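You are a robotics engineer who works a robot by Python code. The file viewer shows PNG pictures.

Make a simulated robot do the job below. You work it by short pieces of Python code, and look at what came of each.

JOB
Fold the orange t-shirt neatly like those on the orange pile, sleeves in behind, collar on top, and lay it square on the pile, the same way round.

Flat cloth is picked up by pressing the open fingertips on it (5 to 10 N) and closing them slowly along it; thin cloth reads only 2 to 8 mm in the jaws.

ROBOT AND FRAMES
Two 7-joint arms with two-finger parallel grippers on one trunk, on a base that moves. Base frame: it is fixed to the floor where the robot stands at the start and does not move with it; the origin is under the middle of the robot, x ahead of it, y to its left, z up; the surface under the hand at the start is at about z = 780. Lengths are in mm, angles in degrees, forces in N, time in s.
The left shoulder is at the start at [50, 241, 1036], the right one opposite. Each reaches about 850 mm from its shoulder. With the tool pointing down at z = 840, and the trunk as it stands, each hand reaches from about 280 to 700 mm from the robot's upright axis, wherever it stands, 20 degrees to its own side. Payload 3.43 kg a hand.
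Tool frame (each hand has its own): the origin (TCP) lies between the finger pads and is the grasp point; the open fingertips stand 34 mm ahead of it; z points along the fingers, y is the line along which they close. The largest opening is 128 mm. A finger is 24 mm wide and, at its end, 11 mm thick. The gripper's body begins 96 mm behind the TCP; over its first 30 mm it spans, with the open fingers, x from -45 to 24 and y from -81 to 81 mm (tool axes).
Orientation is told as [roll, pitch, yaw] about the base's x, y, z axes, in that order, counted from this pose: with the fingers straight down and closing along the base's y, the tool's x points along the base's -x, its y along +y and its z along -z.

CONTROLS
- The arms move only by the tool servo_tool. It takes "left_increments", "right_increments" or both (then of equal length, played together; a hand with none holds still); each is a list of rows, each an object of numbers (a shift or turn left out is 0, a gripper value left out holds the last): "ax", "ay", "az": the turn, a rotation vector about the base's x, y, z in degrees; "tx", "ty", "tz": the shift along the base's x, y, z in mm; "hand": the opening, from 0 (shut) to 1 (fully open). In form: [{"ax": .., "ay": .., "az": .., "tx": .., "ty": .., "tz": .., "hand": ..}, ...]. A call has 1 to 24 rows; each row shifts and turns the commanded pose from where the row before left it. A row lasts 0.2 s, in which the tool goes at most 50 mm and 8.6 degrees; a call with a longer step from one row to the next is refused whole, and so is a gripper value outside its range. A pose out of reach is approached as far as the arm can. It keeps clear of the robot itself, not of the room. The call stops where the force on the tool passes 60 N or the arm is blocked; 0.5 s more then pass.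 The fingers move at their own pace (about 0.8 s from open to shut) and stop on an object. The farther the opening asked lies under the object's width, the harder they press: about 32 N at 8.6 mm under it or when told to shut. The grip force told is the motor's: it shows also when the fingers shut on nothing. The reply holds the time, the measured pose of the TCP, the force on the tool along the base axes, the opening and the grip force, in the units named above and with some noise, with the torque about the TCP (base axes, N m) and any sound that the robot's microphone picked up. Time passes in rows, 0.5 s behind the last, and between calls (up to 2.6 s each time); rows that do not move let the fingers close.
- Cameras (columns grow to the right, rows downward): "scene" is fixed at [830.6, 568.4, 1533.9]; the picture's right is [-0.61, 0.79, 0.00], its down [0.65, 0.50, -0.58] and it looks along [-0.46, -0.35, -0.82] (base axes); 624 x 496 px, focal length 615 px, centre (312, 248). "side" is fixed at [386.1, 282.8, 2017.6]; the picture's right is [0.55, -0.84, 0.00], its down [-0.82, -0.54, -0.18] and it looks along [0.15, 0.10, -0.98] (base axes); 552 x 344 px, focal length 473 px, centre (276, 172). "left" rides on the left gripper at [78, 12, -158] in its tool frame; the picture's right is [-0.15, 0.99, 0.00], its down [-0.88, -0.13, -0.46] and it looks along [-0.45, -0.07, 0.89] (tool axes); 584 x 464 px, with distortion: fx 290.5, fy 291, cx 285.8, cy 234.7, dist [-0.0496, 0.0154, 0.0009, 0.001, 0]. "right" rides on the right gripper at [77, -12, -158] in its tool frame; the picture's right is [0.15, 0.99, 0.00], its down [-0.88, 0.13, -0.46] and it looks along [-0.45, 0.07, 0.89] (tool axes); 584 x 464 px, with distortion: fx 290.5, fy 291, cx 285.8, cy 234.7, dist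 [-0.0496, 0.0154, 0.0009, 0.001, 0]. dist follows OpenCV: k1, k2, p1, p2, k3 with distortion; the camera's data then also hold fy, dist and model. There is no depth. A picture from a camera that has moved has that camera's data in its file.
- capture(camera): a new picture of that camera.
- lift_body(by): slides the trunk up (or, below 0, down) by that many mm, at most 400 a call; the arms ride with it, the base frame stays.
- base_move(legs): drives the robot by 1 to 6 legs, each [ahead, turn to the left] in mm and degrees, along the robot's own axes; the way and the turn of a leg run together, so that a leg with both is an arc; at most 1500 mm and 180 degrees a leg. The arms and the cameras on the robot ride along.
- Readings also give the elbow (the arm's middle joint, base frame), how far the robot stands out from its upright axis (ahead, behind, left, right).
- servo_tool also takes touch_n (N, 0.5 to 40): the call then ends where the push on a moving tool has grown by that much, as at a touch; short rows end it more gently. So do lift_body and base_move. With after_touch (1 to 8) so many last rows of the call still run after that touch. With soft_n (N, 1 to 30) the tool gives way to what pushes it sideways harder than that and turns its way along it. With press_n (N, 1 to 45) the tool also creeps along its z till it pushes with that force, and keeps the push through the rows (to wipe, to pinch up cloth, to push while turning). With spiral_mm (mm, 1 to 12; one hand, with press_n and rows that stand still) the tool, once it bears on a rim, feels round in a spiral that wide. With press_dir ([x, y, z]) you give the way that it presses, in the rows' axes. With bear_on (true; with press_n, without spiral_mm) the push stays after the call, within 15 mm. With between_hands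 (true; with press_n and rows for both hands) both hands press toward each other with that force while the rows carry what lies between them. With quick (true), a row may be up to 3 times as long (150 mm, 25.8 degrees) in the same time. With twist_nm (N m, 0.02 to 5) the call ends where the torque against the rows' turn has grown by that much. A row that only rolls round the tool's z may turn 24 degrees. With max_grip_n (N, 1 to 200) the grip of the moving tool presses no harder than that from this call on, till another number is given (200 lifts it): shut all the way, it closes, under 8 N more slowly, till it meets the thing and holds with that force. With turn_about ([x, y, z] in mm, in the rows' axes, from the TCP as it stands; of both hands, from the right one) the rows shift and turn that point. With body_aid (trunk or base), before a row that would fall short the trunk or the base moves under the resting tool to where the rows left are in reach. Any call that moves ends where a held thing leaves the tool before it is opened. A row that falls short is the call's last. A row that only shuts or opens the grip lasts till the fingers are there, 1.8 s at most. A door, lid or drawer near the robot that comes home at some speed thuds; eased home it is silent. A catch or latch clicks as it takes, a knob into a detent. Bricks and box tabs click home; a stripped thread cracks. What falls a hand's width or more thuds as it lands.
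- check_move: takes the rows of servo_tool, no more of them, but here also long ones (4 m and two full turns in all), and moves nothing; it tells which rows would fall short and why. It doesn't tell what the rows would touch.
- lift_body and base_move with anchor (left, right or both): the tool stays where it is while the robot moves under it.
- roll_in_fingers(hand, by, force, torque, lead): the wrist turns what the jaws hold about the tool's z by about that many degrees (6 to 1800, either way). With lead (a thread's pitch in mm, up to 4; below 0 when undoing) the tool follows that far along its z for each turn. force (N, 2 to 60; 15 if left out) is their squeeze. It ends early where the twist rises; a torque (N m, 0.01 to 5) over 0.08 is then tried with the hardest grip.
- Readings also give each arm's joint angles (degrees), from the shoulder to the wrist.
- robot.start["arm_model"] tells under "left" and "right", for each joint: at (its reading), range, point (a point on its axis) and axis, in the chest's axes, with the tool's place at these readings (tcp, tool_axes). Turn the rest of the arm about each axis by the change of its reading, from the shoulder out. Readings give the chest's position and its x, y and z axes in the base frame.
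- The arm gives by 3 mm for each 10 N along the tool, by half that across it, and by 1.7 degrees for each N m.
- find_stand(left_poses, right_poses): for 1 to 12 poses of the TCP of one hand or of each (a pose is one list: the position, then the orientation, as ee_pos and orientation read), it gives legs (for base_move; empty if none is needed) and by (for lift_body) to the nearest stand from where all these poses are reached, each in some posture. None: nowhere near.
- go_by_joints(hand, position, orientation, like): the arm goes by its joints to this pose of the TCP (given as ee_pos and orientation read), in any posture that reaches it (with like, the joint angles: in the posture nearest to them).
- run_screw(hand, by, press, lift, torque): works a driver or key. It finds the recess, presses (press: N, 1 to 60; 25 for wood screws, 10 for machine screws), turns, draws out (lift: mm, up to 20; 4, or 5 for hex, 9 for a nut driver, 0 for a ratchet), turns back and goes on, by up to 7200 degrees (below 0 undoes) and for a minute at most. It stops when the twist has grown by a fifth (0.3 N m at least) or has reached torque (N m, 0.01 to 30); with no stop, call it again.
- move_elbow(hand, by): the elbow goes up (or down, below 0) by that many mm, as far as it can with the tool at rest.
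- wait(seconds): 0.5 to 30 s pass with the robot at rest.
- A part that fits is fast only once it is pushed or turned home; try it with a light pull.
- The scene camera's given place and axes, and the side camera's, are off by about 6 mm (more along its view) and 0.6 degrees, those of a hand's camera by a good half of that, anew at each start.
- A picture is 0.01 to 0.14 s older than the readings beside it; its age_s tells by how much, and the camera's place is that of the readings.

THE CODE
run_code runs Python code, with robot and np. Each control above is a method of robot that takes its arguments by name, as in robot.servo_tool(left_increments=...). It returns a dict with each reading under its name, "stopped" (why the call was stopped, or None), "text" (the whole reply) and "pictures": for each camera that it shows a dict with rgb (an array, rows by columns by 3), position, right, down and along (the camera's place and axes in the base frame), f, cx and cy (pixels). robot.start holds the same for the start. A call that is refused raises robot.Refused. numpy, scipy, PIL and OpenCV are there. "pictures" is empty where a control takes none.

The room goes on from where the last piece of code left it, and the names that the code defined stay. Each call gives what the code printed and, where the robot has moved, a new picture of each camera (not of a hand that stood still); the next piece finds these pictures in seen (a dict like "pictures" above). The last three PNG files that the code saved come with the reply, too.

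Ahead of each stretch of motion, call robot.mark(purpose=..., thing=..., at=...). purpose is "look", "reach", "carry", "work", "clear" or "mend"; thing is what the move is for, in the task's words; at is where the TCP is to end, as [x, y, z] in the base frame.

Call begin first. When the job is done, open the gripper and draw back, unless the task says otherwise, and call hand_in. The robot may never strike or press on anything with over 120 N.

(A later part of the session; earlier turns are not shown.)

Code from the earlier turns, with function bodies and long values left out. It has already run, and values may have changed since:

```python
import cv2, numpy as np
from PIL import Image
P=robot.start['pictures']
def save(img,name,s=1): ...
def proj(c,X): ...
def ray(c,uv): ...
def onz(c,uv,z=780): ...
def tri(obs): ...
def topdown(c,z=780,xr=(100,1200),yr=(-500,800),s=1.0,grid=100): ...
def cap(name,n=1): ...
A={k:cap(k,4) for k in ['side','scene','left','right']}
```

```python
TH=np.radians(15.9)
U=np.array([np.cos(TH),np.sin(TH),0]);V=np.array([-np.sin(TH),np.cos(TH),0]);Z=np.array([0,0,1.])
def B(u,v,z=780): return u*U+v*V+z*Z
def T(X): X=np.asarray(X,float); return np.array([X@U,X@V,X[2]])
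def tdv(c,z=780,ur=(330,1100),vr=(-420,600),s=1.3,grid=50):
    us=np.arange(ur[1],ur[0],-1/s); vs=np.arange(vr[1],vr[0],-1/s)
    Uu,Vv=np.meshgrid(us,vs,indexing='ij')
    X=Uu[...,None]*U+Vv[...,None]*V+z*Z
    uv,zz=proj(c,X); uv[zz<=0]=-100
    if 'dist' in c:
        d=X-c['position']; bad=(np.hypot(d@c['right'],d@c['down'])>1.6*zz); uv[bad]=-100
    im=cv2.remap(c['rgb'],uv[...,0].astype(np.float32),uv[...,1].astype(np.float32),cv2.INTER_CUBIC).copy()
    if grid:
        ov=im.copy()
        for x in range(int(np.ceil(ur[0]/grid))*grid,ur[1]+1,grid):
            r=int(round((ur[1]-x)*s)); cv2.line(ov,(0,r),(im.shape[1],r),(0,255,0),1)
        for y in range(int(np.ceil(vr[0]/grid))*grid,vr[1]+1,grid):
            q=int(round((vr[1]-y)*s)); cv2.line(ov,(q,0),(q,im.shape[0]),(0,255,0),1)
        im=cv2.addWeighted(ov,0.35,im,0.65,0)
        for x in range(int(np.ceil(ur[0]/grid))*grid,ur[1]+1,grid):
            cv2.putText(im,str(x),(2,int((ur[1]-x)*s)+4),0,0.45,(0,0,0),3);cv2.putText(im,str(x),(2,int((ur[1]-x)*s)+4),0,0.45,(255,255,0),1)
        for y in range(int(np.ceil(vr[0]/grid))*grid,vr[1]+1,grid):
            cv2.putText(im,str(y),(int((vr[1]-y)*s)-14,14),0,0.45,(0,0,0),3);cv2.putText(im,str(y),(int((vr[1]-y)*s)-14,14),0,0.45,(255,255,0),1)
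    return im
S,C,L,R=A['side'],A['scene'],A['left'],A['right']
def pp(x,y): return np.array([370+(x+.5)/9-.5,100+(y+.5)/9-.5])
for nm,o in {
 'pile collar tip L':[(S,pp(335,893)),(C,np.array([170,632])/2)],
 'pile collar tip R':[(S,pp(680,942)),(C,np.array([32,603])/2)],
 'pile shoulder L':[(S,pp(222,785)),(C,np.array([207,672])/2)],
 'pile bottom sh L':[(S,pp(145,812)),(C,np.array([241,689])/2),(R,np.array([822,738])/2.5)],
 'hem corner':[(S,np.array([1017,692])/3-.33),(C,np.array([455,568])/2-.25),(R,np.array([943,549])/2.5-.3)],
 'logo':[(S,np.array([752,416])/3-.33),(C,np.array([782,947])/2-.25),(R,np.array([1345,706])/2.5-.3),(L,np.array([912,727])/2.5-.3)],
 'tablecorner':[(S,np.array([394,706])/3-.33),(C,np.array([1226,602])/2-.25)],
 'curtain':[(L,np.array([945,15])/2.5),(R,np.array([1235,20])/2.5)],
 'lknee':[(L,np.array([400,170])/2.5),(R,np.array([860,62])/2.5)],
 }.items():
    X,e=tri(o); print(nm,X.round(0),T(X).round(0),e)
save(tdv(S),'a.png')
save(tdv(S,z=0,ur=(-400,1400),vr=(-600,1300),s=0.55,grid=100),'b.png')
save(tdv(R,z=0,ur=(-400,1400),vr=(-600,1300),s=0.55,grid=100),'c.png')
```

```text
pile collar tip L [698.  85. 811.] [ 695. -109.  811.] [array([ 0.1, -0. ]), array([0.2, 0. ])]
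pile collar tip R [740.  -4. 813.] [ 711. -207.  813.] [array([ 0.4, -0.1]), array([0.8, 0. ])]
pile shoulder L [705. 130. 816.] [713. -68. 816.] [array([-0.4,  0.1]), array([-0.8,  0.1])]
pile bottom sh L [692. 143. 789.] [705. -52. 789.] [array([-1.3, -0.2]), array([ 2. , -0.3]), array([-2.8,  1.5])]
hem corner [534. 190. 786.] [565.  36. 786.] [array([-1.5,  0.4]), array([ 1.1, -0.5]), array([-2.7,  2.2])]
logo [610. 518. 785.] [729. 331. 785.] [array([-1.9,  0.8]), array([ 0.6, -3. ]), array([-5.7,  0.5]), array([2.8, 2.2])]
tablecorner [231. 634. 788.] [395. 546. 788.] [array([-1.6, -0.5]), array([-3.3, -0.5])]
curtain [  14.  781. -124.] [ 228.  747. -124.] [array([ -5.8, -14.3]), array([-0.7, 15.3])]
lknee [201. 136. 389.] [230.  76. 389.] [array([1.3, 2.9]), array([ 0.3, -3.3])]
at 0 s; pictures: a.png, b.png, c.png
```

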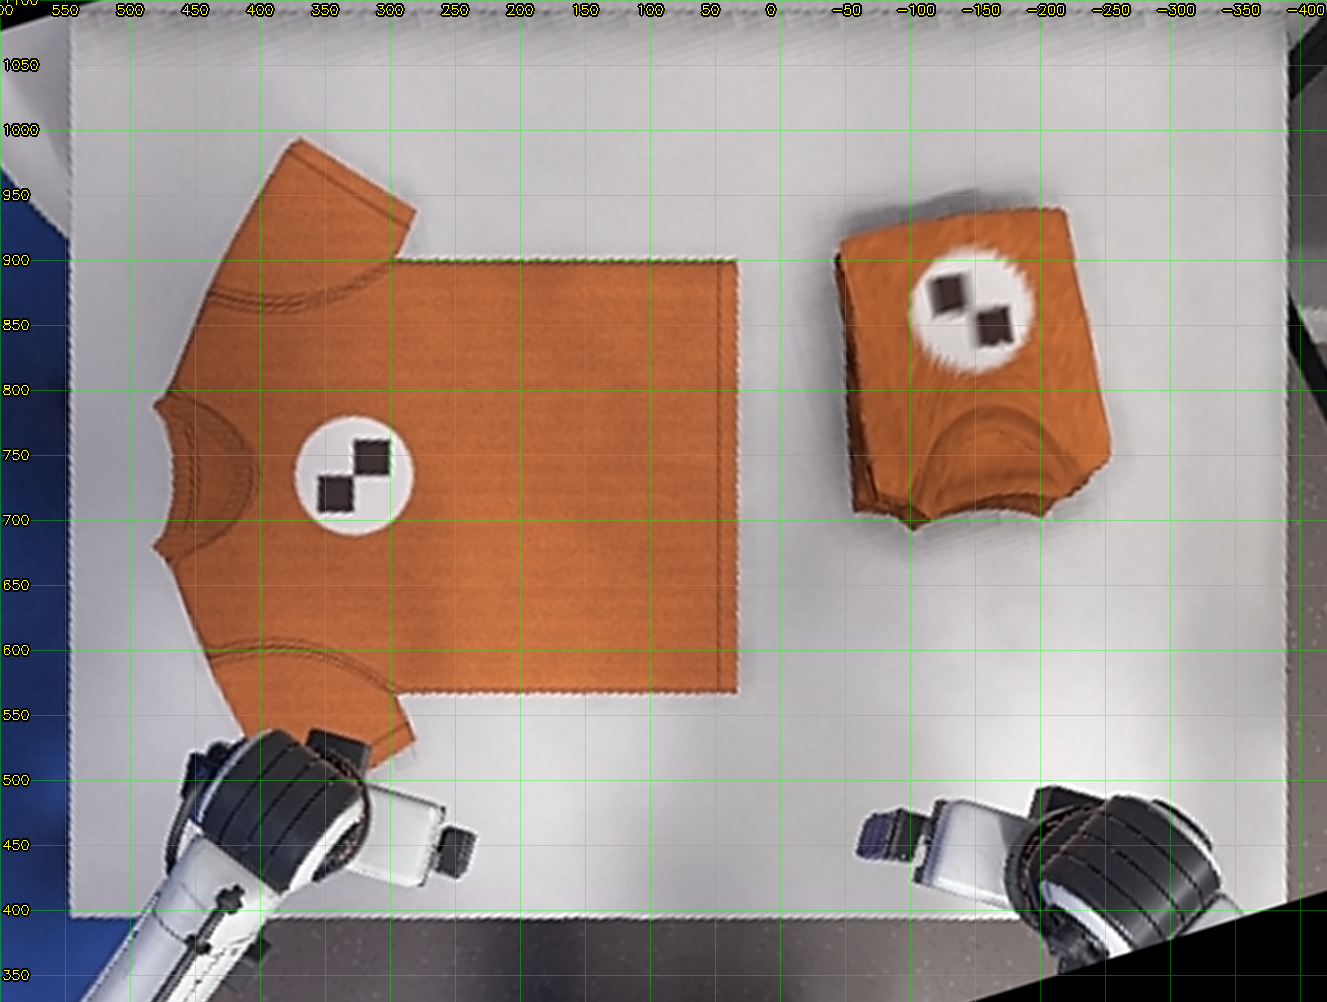

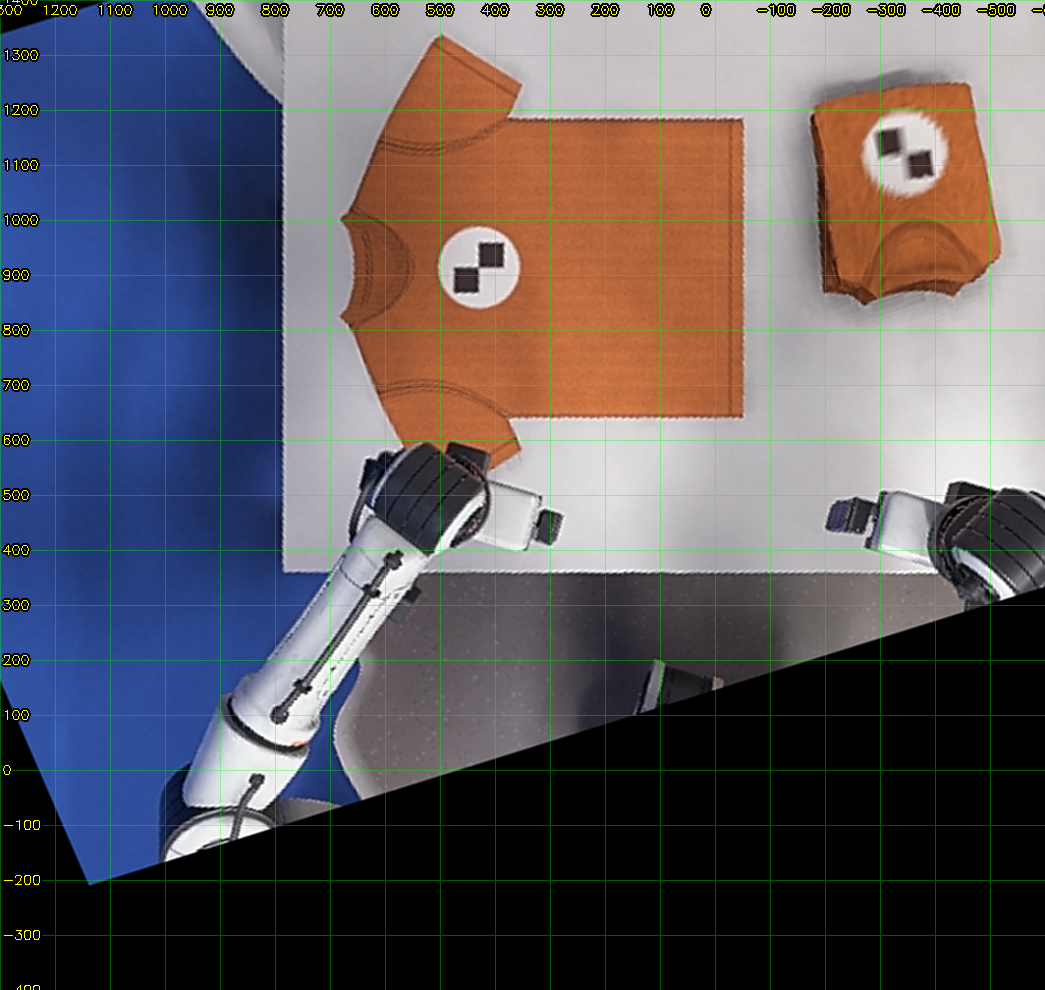

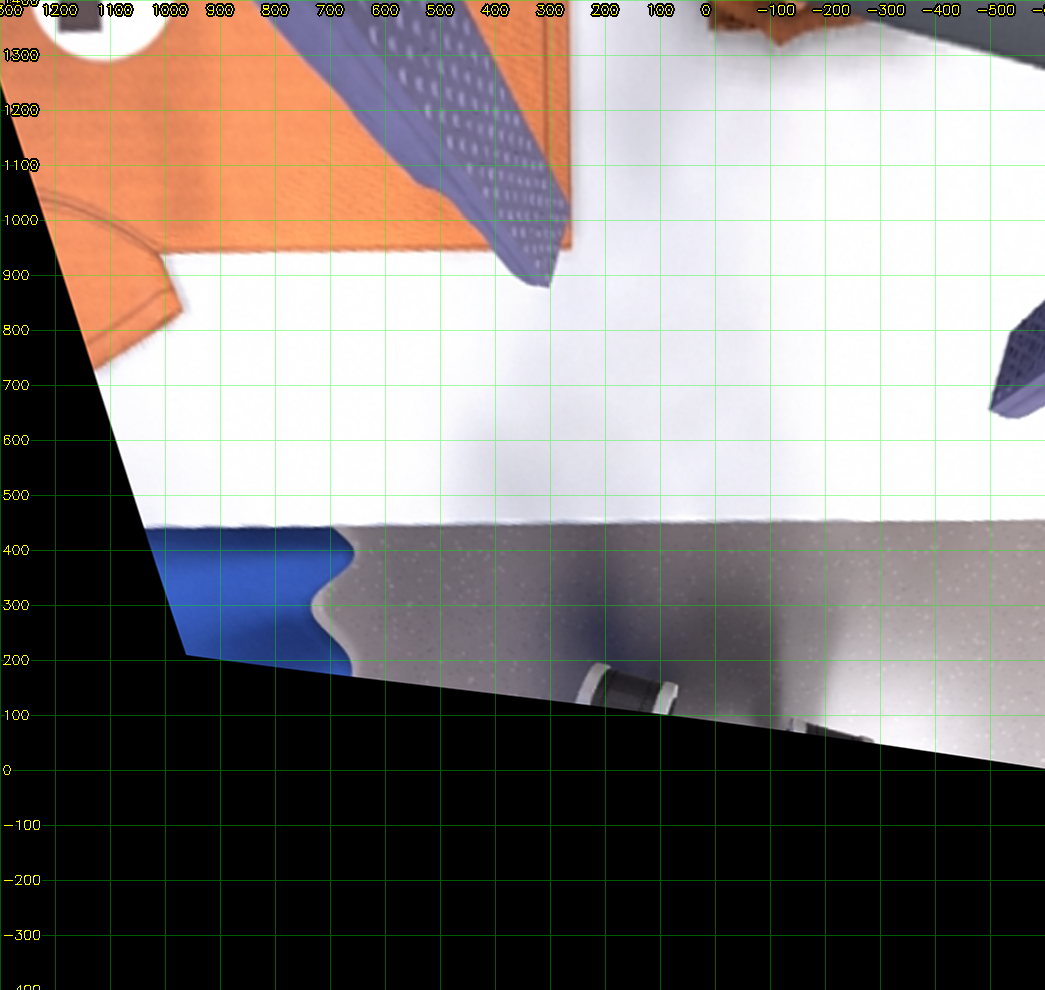

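```python
def ony(c,uv,y=0):
    d=ray(c,uv); t=(y-c['position'][1])/d[1]; return c['position']+t*d
for p in [(592,95),(590,120),(600,165),(610,15)]:
    print(p,ony(C,np.array(p)/2,2).round())
print('chest', ony(C,np.array([665,10])/2,2).round())
from scipy.spatial.transform import Rotation as Rot
from scipy.optimize import least_squares
AM=robot.start['arm_model']
def fk(h,q):
    m=AM[h]; Rm=np.eye(3); t=np.zeros(3); pts=[]
    for i in range(7):
        p=np.array(m['point'][i]); a=np.array(m['axis'][i]); a=a/np.linalg.norm(a)
        pts.append(Rm@p+t)
        Ri=Rot.from_rotvec(a*np.radians(q[i]-m['at'][i])).as_matrix()
        t=t+Rm@(p-Ri@p); Rm=Rm@Ri
    return Rm@np.array(m['tcp'])+t, Rm@np.array(m['tool_axes']).T, np.array(pts)
for h in AM:
    rng=np.array(AM[h]['range']); best=0
    for e in np.arange(2,144,2):
        q=np.array(AM[h]['at']); q[3]=e; p=fk(h,q)[2]; d=np.linalg.norm(p[5]-p[1])
        if e in (2,10,20,30,60,100,142): print(h,e,d.round())
save(tdv(S,z=815,ur=(650,980),vr=(-300,20),s=3,grid=25),'a.png')
save(tdv(C,z=815,ur=(650,980),vr=(-300,20),s=3,grid=25),'b.png')
R0=np.diag([-1.,1,-1])
def ori(yaw,pitch=0,roll=0): return [roll,pitch,yaw]
print(robot.find_stand(left_poses=[list(B(820,438,812))+[0,0,106],list(B(500,400,830))+[0,0,106]],right_poses=[list(B(820,51,812))+[0,0,-74],list(B(500,10,830))+[0,0,-74]]))
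```

```text
(592, 95) [137.   2. 866.]
(590, 120) [140.   2. 842.]
(600, 165) [128.   2. 784.]
(610, 15) [110.   2. 929.]
chest [ 32.   2. 893.]
left 2 611.0
left 10 611.0
left 20 608.0
left 30 600.0
left 60 548.0
left 100 423.0
left 142 237.0
right 2 611.0
right 10 611.0
right 20 608.0
right 30 600.0
right 60 548.0
right 100 423.0
right 142 237.0
{'stopped': None, 'text': 'legs: [[0.0, 63.4], [335.4, 0.0], [0.0, -48.4]]\nby: 0.0', 'legs': [[0.0, 63.4], [335.4, 0.0], [0.0, -48.4]], 'by': 0.0, 'pictures': {}}
at 0 s; pictures: scene, side, a.png, b.png
```

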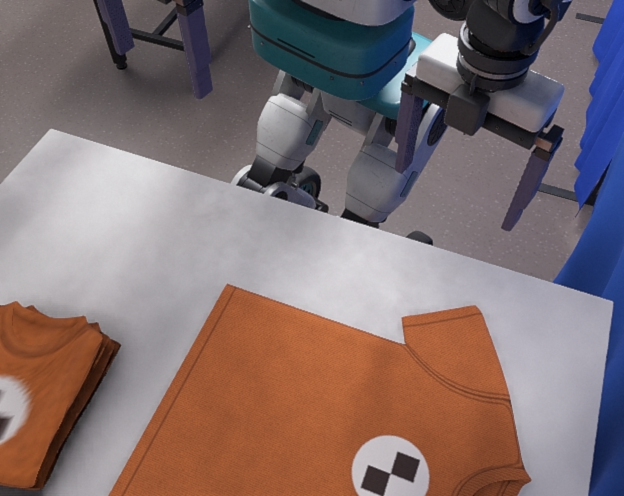

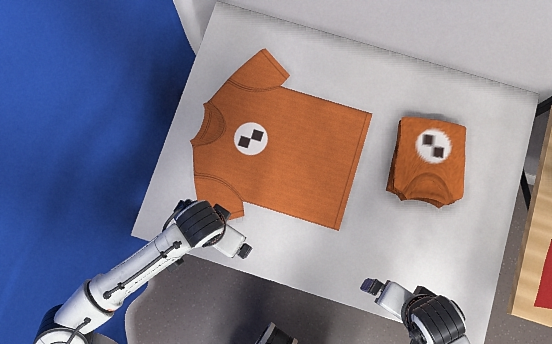

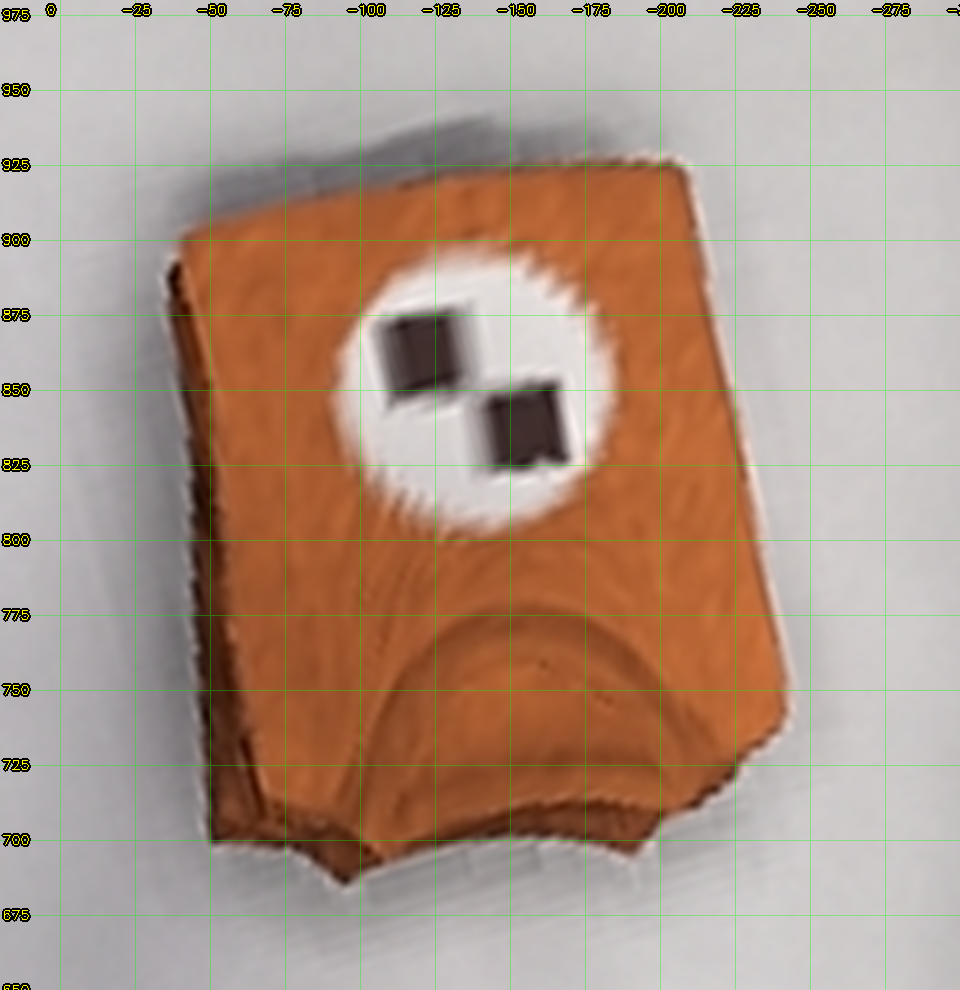

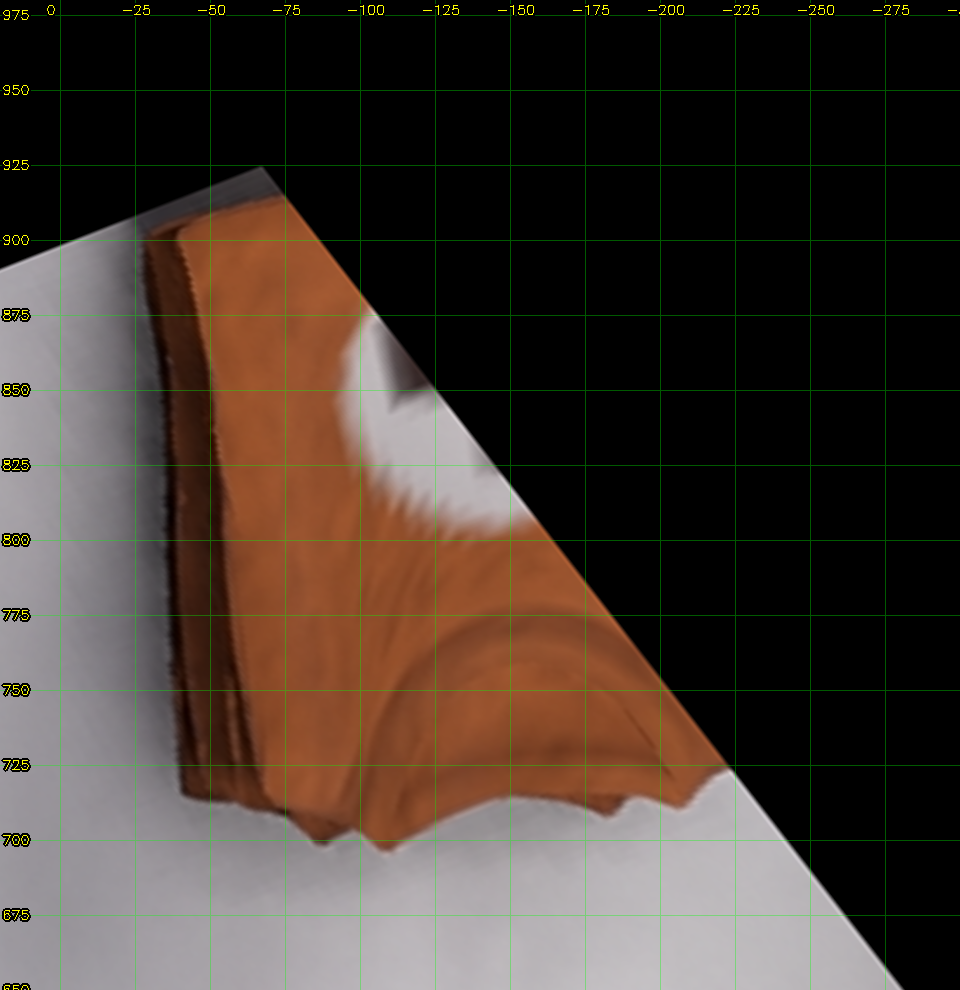

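```python
from scipy.interpolate import CubicSpline, PchipInterpolator
from scipy.spatial.transform import Slerp, RotationSpline
ST=dict(robot.start)
def upd(r):
    for k,v in r.items():
        if k not in('pictures',): ST[k]=v
    return r
def pose(h):
    return np.array(ST[h+'_ee_pos'],float), Rot.from_euler('xyz',ST[h+'_orientation'],degrees=True)
def RT(yaw,tilt=0,axis=None):
    "yaw in base deg; then tilt about a base-frame axis"
    r=Rot.from_euler('z',yaw,degrees=True)
    if tilt: r=Rot.from_rotvec(np.asarray(axis,float)*np.radians(tilt))*r
    return r
def ease(t): return t*t*(3-2*t)
def mkrows(h,wps,n,ts=None,hand=None,e=0.6,start=None):
    "wps: list of (pos,rot); smooth path from the present pose"
    p0,r0=start if start else pose(h)
    Ps=np.array([p0]+[w[0] for w in wps]); Rs=Rot.concatenate([r0]+[w[1] for w in wps])
    if ts is None:
        d=np.linalg.norm(np.diff(Ps,axis=0),axis=1)+3*np.degrees((Rs[1:]*Rs[:-1].inv()).magnitude())+1e-6
        ts=np.r_[0,np.cumsum(d)]/d.sum()
    else: ts=np.r_[0,ts]
    t=np.linspace(0,1,n+1); t=np.clip((1-e)*t+e*ease(t),0,1); ts[-1]=1
    pp_=PchipInterpolator(ts,Ps)(t); rr=Slerp(ts,Rs)(t)
    return torows(pp_,rr,hand,ST[h+'_grip_width']/128)
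def torows(pp_,rr,hand=None,h0=None):
    rows=[]; n=len(pp_)-1
    for i in range(n):
        d=pp_[i+1]-pp_[i]; a=np.degrees((rr[i+1]*rr[i].inv()).as_rotvec())
        row=dict(tx=float(d[0]),ty=float(d[1]),tz=float(d[2]),ax=float(a[0]),ay=float(a[1]),az=float(a[2]))
        if hand is not None:
            row['hand']=float(hand[i]) if np.ndim(hand) else float(hand)
        rows.append(row)
    return rows
def rep(r):
    upd(r)
    print('stopped:',r['stopped'],'| base',ST['robot x, y, heading'],'chest',ST['chest position'])
    for h in('left','right'):
        print(h,'uvz',T(ST[h+'_ee_pos']).round(1),'ori',ST[h+'_orientation'],'F',ST[h+'_wrist_force'],'w',ST[h+'_grip_width'],'g',ST[h+'_grasp_force'],'elbow',T(ST[h+'_elbow']).round(),'q',ST[h+'_joint angles'])
def mx(rows): return max(np.hypot(np.hypot(r['tx'],r['ty']),r['tz']) for r in rows),max(np.linalg.norm([r['ax'],r['ay'],r['az']]) for r in rows)
Lw=[(np.array([520,250,985.]),RT(87))]; Rw=[(np.array([520,-70,985.]),RT(-93))]
lr=mkrows('left',Lw,15,hand=0.36); rr=mkrows('right',Rw,15,hand=0.36)
print(mx(lr),mx(rr))
print(robot.check_move(left_increments=lr,right_increments=rr)['text'])
lr2=lr+[dict(tx=113,ty=75,tz=-170)]; rr2=rr+[dict(tx=93,ty=9,tz=-170)]
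print(robot.check_move(left_increments=lr2,right_increments=rr2)['text'])
```

```text
(np.float64(20.053456180719113), np.float64(7.523612876683273)) (np.float64(12.69120961797137), np.float64(8.043075555555571))
every row is in reach
left hand would fall short: row 16 (row 16: joint 1, 2 at its end (1 is at the shoulder); short by 93.0 mm and 0.0 degrees; another posture of the arm reaches the last pose; with body_aid the robot looks for a place from which the rows are in reach)
at 0 s; pictures: scene, side
```

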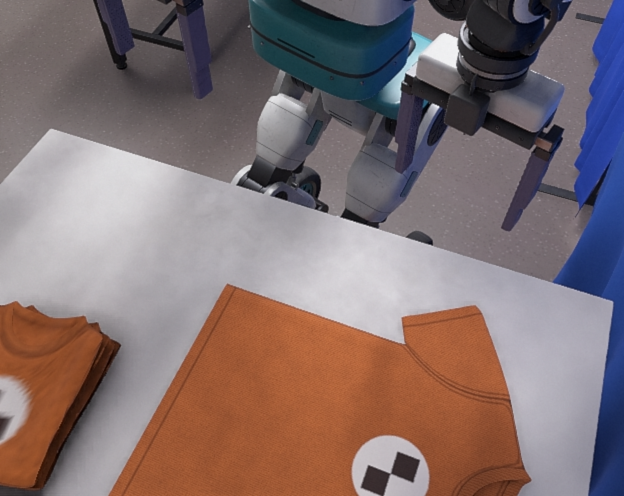

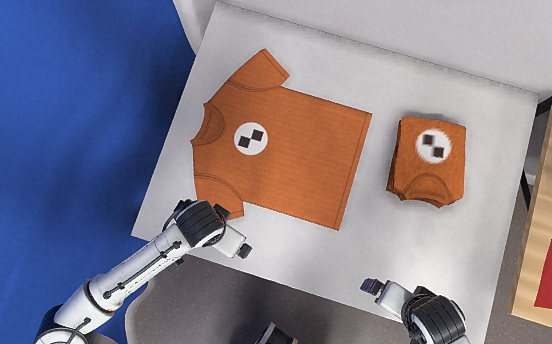

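```python
R0=np.diag([-1.,1,-1])
def ik(h,p,r,q0,w=0.02,qref=None):
    rng=np.array(AM[h]['range']); Rt=r.as_matrix()@R0; qref=np.array(q0 if qref is None else qref,float)
    def f(q):
        t,Rm,_=fk(h,q); return np.r_[t-p,200*Rot.from_matrix(Rm@Rt.T).as_rotvec(),w*(q-qref)]
    s=least_squares(f,np.clip(q0,rng[:,0]+1,rng[:,1]-1),bounds=(rng[:,0],rng[:,1]))
    return s.x,np.linalg.norm(s.fun[:6])
ch=np.array([2,2,1035.8])
q0=np.array(AM['left']['at'])
for yaw in (87,-93):
  for seed in ([120,20,100,70,50,-98,118],[110,35,80,70,70,-90,100],[90,40,70,70,80,-80,90],[130,35,110,70,60,-100,-60]):
    q,e=ik('left',np.array([520,250,985.])-ch,RT(yaw),seed)
    el=fk('left',q)[2][3]+ch
    sw=[fk('left',q0+(q-q0)*t) for t in np.linspace(0,1,21)]
    print(yaw,q.round(),round(e,1),'elbow',el.round(),'tcp max v',max(T(s[0]+ch)[1] for s in sw).round(),'min z',min(s[0][2]+ch[2] for s in sw).round(),'elbow max v',max(T(s[2][3]+ch)[1] for s in sw).round())
    q2,e=ik('left',np.array([633,325,815.])-ch,RT(yaw),q); print('   far',q2.round(),round(e,1))
```

```text
87 [ 101.   37.  -73.   77.   94. -115.  129.] 0.0 elbow [ 304.  415. 1093.] tcp max v 368.0 min z 901.0 elbow max v 515.0
   far [ 89.  28. -82.  40.  83. -94.  99.] 0.0
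87 [ 101.   37.  -73.   77.   94. -115.  129.] 0.0 elbow [ 304.  415. 1093.] tcp max v 368.0 min z 901.0 elbow max v 515.0
   far [ 89.  28. -82.  40.  83. -94.  99.] 0.0
87 [ 101.   37.  -73.   77.   94. -115.  129.] 0.0 elbow [ 304.  415. 1093.] tcp max v 368.0 min z 901.0 elbow max v 515.0
   far [ 89.  28. -82.  40.  83. -94.  99.] 0.0
87 [ 101.  -16.  147.    2.  164. -115.   86.] 198.1 elbow [ 351.  170. 1075.] tcp max v 636.0 min z 903.0 elbow max v 515.0
   far [ 84. -10. 147.   2. 164. -89.  99.] 171.2
-93 [ 108.  -23.   86.   90.  -93. -115.  172.] 156.8 elbow [ 330.  140. 1130.] tcp max v 636.0 min z 914.0 elbow max v 515.0
   far [124. -14. 147.  96. -85. -36. 172.] 123.2
-93 [ 108.  -23.   86.   90.  -93. -115.  172.] 156.8 elbow [ 330.  140. 1130.] tcp max v 636.0 min z 914.0 elbow max v 515.0
   far [124. -14. 147.  96. -85. -36. 172.] 123.2
-93 [ 108.  -23.   86.   90.  -93. -115.  172.] 156.8 elbow [ 330.  140. 1130.] tcp max v 636.0 min z 914.0 elbow max v 515.0
   far [124. -14. 147.  96. -85. -36. 172.] 123.2
-93 [ 101.  -16.  147.    2.  164. -115.  -94.] 198.1 elbow [ 351.  170. 1075.] tcp max v 636.0 min z 903.0 elbow max v 515.0
   far [ 84. -10. 147.   2. 164. -89. -81.] 171.2
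at 0 s; pictures: none, as the robot has not moved
```

```python
tgt=np.array([530,275,975.])
q,e=ik('left',tgt-ch,RT(87),[115,30,-100,77,65,-105,125],qref=[120,28,-105,72,60,-100,125])
print(q.round(),e,(fk('left',q)[2][3]+ch).round())
for t in np.linspace(0,1,9):
    s=fk('left',q0+(q-q0)*t); print((s[0]+ch).round(),s[1][:,2].round(2))
robot.mark(purpose='reach',thing='orange t-shirt',at=tgt.tolist())
r=robot.go_by_joints(hand='left',position=tgt.tolist(),orientation=[0,0,87],like=[float(x) for x in q])
rep(r); print(r['text'])
```

```text
[ 110.   40.  -90.   74.  102. -107.  123.] 0.004258981779808163 [ 287.  428. 1121.]
[ 364.  418. 1018.] [-0. -0. -1.]
[353. 465. 998.] [ 0.06 -0.14 -0.99]
[355. 483. 962.] [ 0.09 -0.29 -0.95]
[375. 471. 925.] [ 0.08 -0.41 -0.91]
[408. 435. 900.] [ 0.04 -0.48 -0.87]
[445. 386. 893.] [-0.03 -0.49 -0.87]
[479. 336. 903.] [-0.08 -0.4  -0.91]
[507. 297. 931.] [-0.07 -0.24 -0.97]
[530. 275. 975.] [ 0.  0. -1.]
stopped: None | base [2.4, 2.3, -0.0] chest [-0.0, -0.1, 1035.5]
left uvz [584.9 119.7 975.1] ori [0.0, -0.2, 86.9] F [1.5, 1.9, -1.4] w 128.1 g 0.0 elbow [ 393.  330. 1114.] q [107.9, 39.9, -86.2, 73.8, 99.2, -108.4, 122.7]
right uvz [ 431.3  -90.7 1054.3] ori [0.0, 0.0, -0.1] F [0.2, 0.3, -0.5] w 128.1 g 0.0 elbow [ 216. -293. 1234.] q [130.7, 0.2, -102.5, 63.7, -48.4, 98.2, -117.9]
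clock: 4.7
left_ee_pos: [529.7, 275.3, 975.1]
left_orientation: [0.0, -0.2, 86.9]
left_wrist_force: [1.5, 1.9, -1.4]
left_torque: [-0.38, 0.35, -0.04]
left_grip_width: 128.1
left_grasp_force: 0.0
left_joint angles: [107.9, 39.9, -86.2, 73.8, 99.2, -108.4, 122.7]
left_elbow: [288.0, 425.0, 1114.0]
right_ee_pos: [439.7, 30.9, 1054.3]
right_orientation: [0.0, 0.0, -0.1]
right_wrist_force: [0.2, 0.3, -0.5]
right_torque: [0.17, 0.29, 0.11]
right_grip_width: 128.1
right_grasp_force: 0.0
right_joint angles: [130.7, 0.2, -102.5, 63.7, -48.4, 98.2, -117.9]
right_elbow: [288.0, -223.0, 1234.0]
trunk travel left (down, up): [-207.0, 194.0]
robot x, y, heading: [2.4, 2.3, -0.0]
stands out: [610.0, 280.0, 490.0, 290.0]
chest position: [-0.0, -0.1, 1035.5]
chest axes: [[1.0, 0.0, 0.0], [0.0, 1.0, 0.0001], [0.0, -0.0001, 1.0]]
at 5 s; pictures: scene, left, side
```

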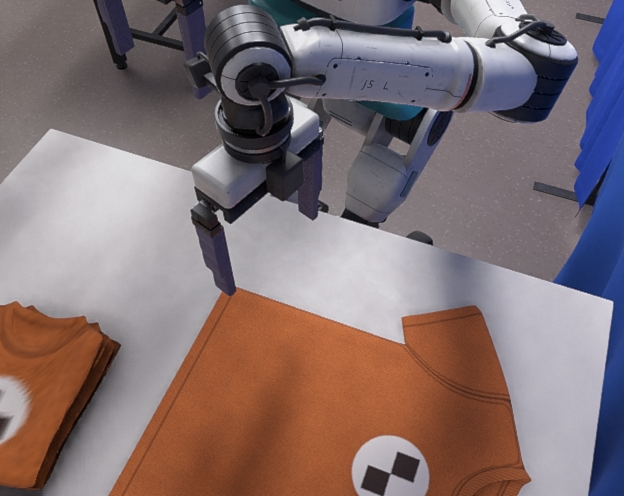

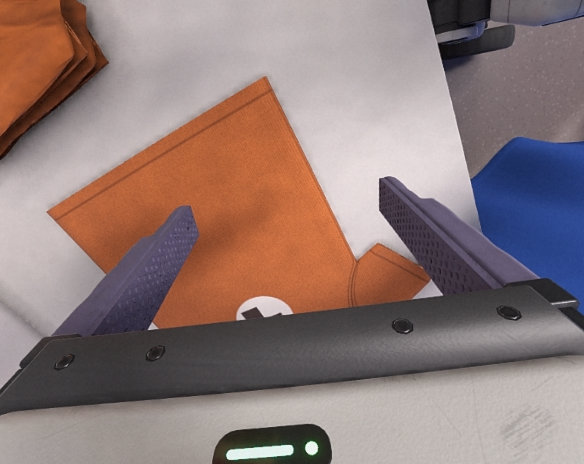

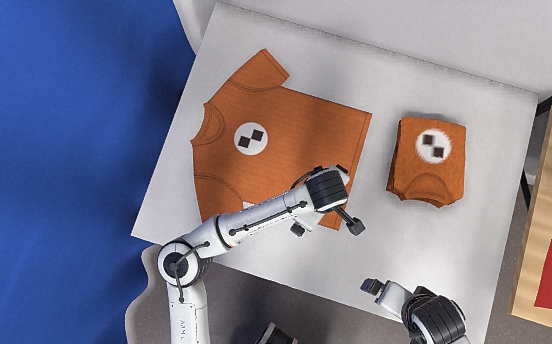

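```python
L1=cap('left',3); S1=cap('side',4)
robot.mark(purpose='reach',thing='orange t-shirt',at=B(725,365,975).tolist())
r=robot.base_move(legs=[[0,44],[60,0],[160,-25]])
rep(r); print(r['text'])
print(T([*ST['robot x, y, heading'][:2],0]),ST['robot x, y, heading'][2]-15.9)
```

```text
stopped: None | base [184.1, 128.7, 19.7] chest [185.3, 129.1, 1035.4]
left uvz [725.6 381.4 974.9] ori [0.0, -0.1, 106.4] F [0.1, 0.5, -0.6] w 128.1 g 0.1 elbow [ 474.  516. 1113.] q [107.7, 39.8, -86.0, 73.6, 99.1, -108.5, 122.6]
right uvz [ 650.6  131.8 1054.2] ori [0.0, 0.0, 19.4] F [0.2, 1.0, -1.2] w 128.1 g 0.1 elbow [ 515. -131. 1234.] q [130.6, 0.2, -102.5, 63.7, -48.5, 98.2, -117.9]
clock: 9.2
left_ee_pos: [593.3, 565.6, 974.9]
left_orientation: [0.0, -0.1, 106.4]
left_wrist_force: [0.1, 0.5, -0.6]
left_torque: [-0.01, 0.15, -0.07]
left_grip_width: 128.1
left_grasp_force: 0.1
left_joint angles: [107.7, 39.8, -86.0, 73.6, 99.1, -108.5, 122.6]
left_elbow: [315.0, 626.0, 1113.0]
right_ee_pos: [589.6, 305.0, 1054.2]
right_orientation: [0.0, 0.0, 19.4]
right_wrist_force: [0.2, 1.0, -1.2]
right_torque: [-0.05, 0.31, -0.06]
right_grip_width: 128.1
right_grasp_force: 0.1
right_joint angles: [130.6, 0.2, -102.5, 63.7, -48.5, 98.2, -117.9]
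right_elbow: [531.0, 15.1, 1234.0]
trunk travel left (down, up): [-207.0, 194.0]
robot x, y, heading: [184.1, 128.7, 19.7]
stands out: [610.0, 280.0, 490.0, 290.0]
chest position: [185.3, 129.1, 1035.4]
chest axes: [[0.9426, 0.3339, -0.0002], [-0.3339, 0.9426, 0.0002], [0.0003, -0.0001, 1.0]]
[212.31512653  73.34021438   0.        ] 3.799999999999999
at 9 s; pictures: scene, right, left, side
```

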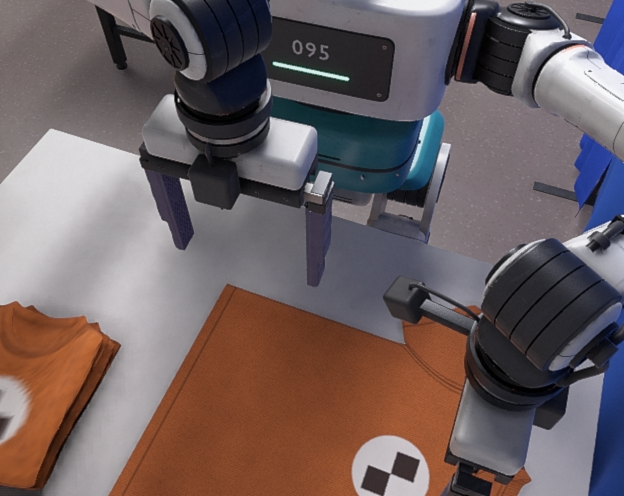

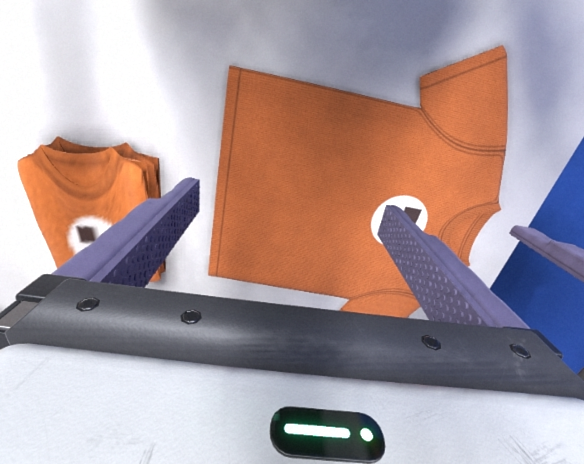

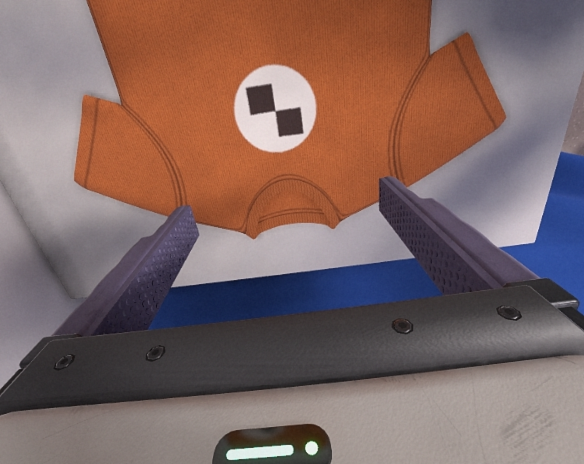

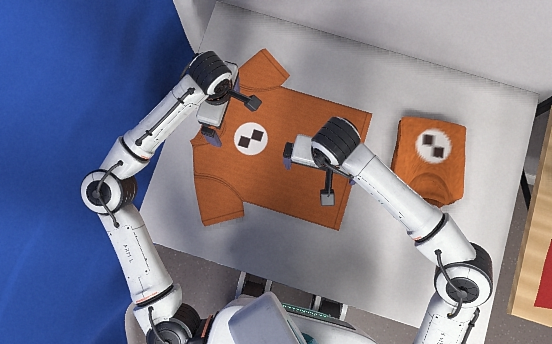

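```python
A2={k:cap(k,3) for k in ['side','scene','left','right']}
save(tdv(A2['left'],z=782,ur=(430,1030),vr=(150,560),s=2,grid=25),'a.png')
save(tdv(A2['right'],z=782,ur=(430,1030),vr=(-300,560),s=1.6,grid=25),'b.png')
save(np.hstack([cv2.resize(A2['right']['rgb'][120:300,0:190],None,fx=4,fy=4,interpolation=cv2.INTER_CUBIC),cv2.resize(L1['rgb'][0:180,0:130],None,fx=4,fy=4,interpolation=cv2.INTER_CUBIC)]),'c.png')
```

```text
at 9 s; pictures: a.png, b.png, c.png
```

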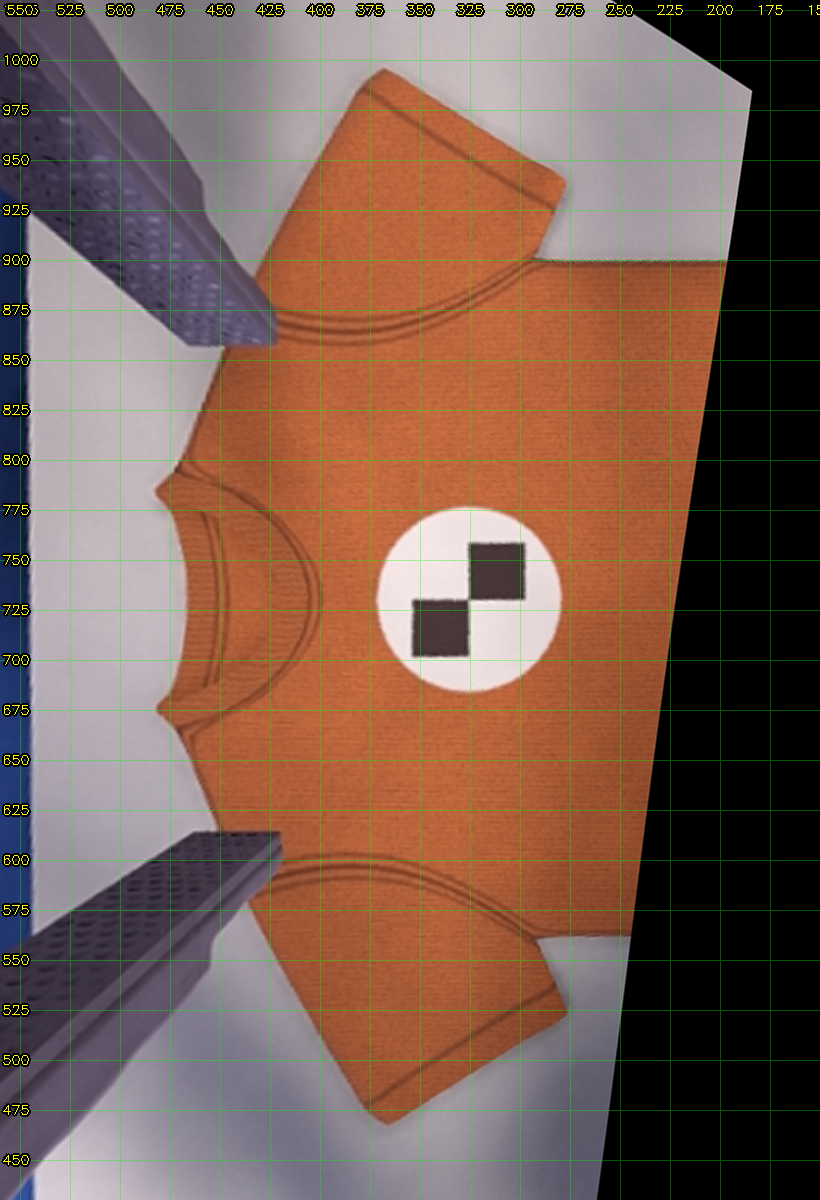

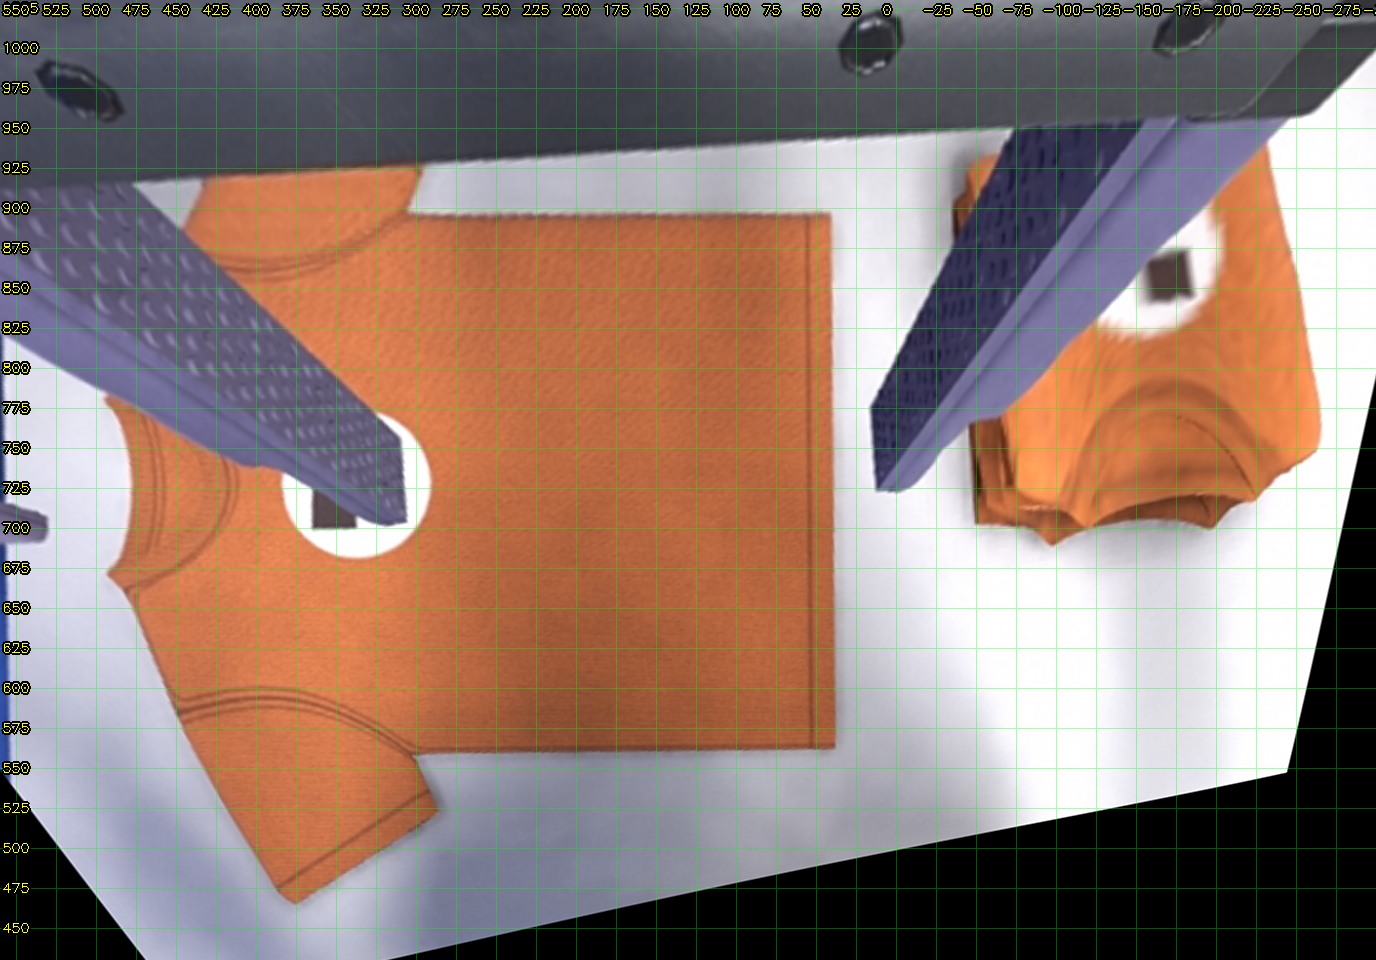

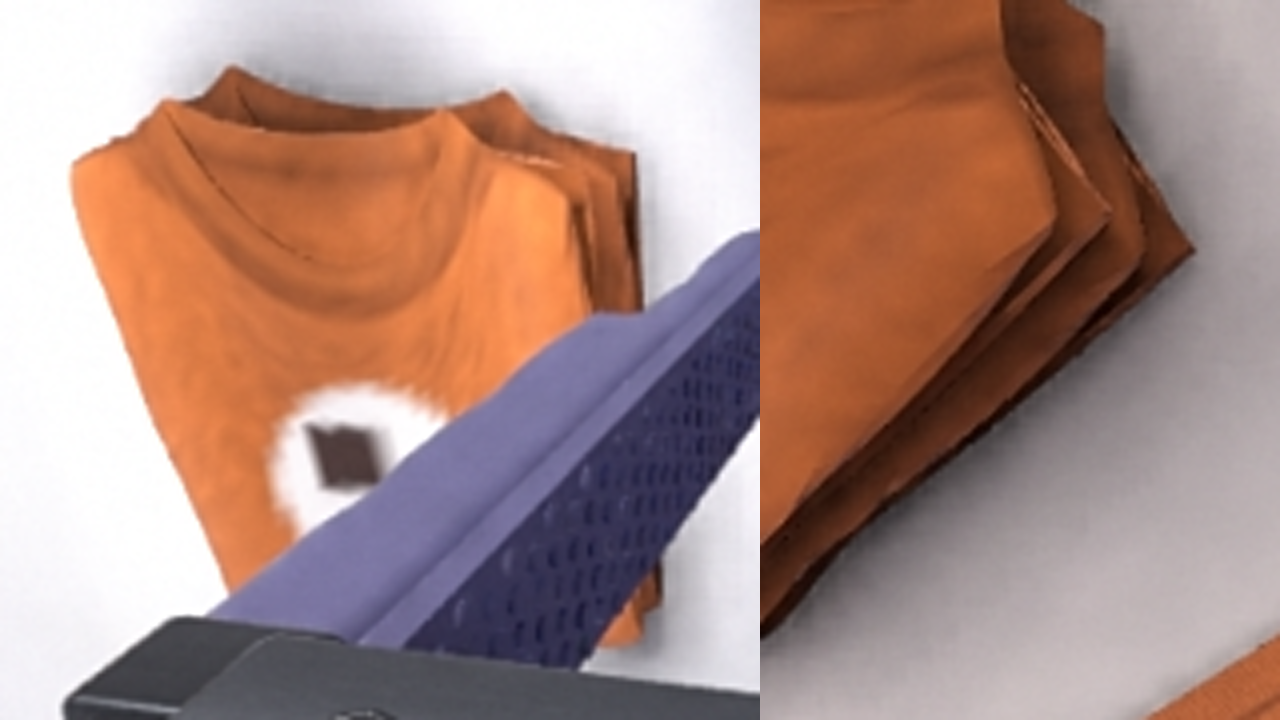

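```python
YU=15.9
def go(lw=None,rw=None,n=12,lh=None,rh=None,ts=None,e=0.6,check=True,**kw):
    a={}
    if lw is not None: a['left_increments']=mkrows('left',lw,n,ts,lh,e)
    if rw is not None: a['right_increments']=mkrows('right',rw,n,ts,rh,e)
    print([np.round(mx(v),1) for v in a.values()])
    if check:
        t=robot.check_move(**a)['text']
        if 'every row is in reach' not in t or check=='only':
            print(t); return None
    r=robot.servo_tool(**a,**kw); rep(r); return r
robot.mark(purpose='reach',thing='orange t-shirt, far side-fold line',at=B(818,438,816).tolist())
r=go([(B(812,434,875),RT(YU+90)),(B(818,438,828),RT(YU+90))],[(B(808,58,880),RT(YU-86)),(B(818,53,828),RT(YU-90))],n=17,lh=0.36,rh=0.36,ts=[0.78,1])
```

```text
[array([14.1,  0. ]), array([24.2,  8.8])]
Traceback (most recent call last):
  File "code11", line 14, in <module>
    r=go([(B(812,434,875),RT(YU+90)),(B(818,438,828),RT(YU+90))],[(B(808,58,880),RT(YU-86)),(B(818,53,828),RT(YU-90))],n=17,lh=0.36,rh=0.36,ts=[0.78,1])
  File "code11", line 12, in go
    r=robot.servo_tool(**a,**kw); rep(r); return r
Refused: row 8 steps farther than a row can; nothing moved
at 9 s; pictures: scene, side
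```

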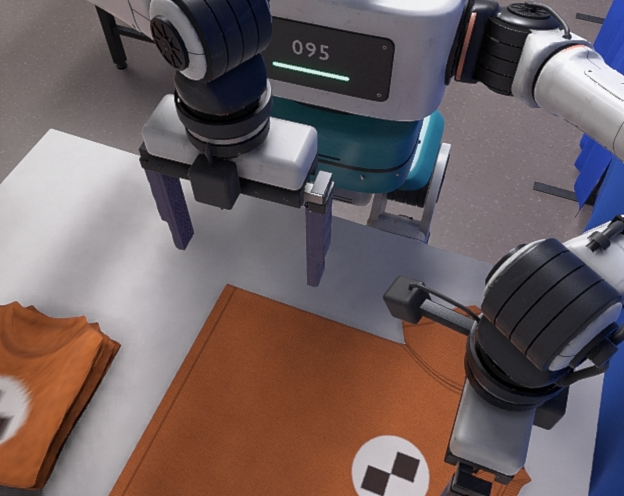

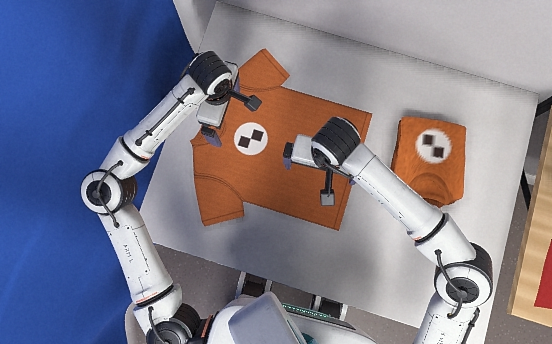

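```python
r=go([(B(812,434,875),RT(YU+90)),(B(818,438,828),RT(YU+90))],[(B(808,58,880),RT(YU-86)),(B(818,53,828),RT(YU-90))],n=19,lh=0.36,rh=0.36,ts=[0.78,1])
```

```text
[array([12.7,  0. ]), array([21.7,  7.8])]
stopped: None | base [184.5, 128.9, 19.7] chest [185.5, 129.3, 1034.8]
left uvz [818.4 438.  827.9] ori [0.2, 0.0, 105.8] F [0.4, -0.4, -0.2] w 46.0 g 0.1 elbow [ 520.  467. 1051.] q [93.5, 29.0, -91.7, 42.0, 92.1, -92.4, 99.3]
right uvz [817.7  53.  828.4] ori [0.0, -0.1, -74.0] F [1.1, 0.4, 0.7] w 45.6 g 0.1 elbow [ 578. -123. 1107.] q [105.5, -1.0, -124.4, 43.2, -53.8, 79.7, -50.6]
at 13 s; pictures: scene, right, left, side
```

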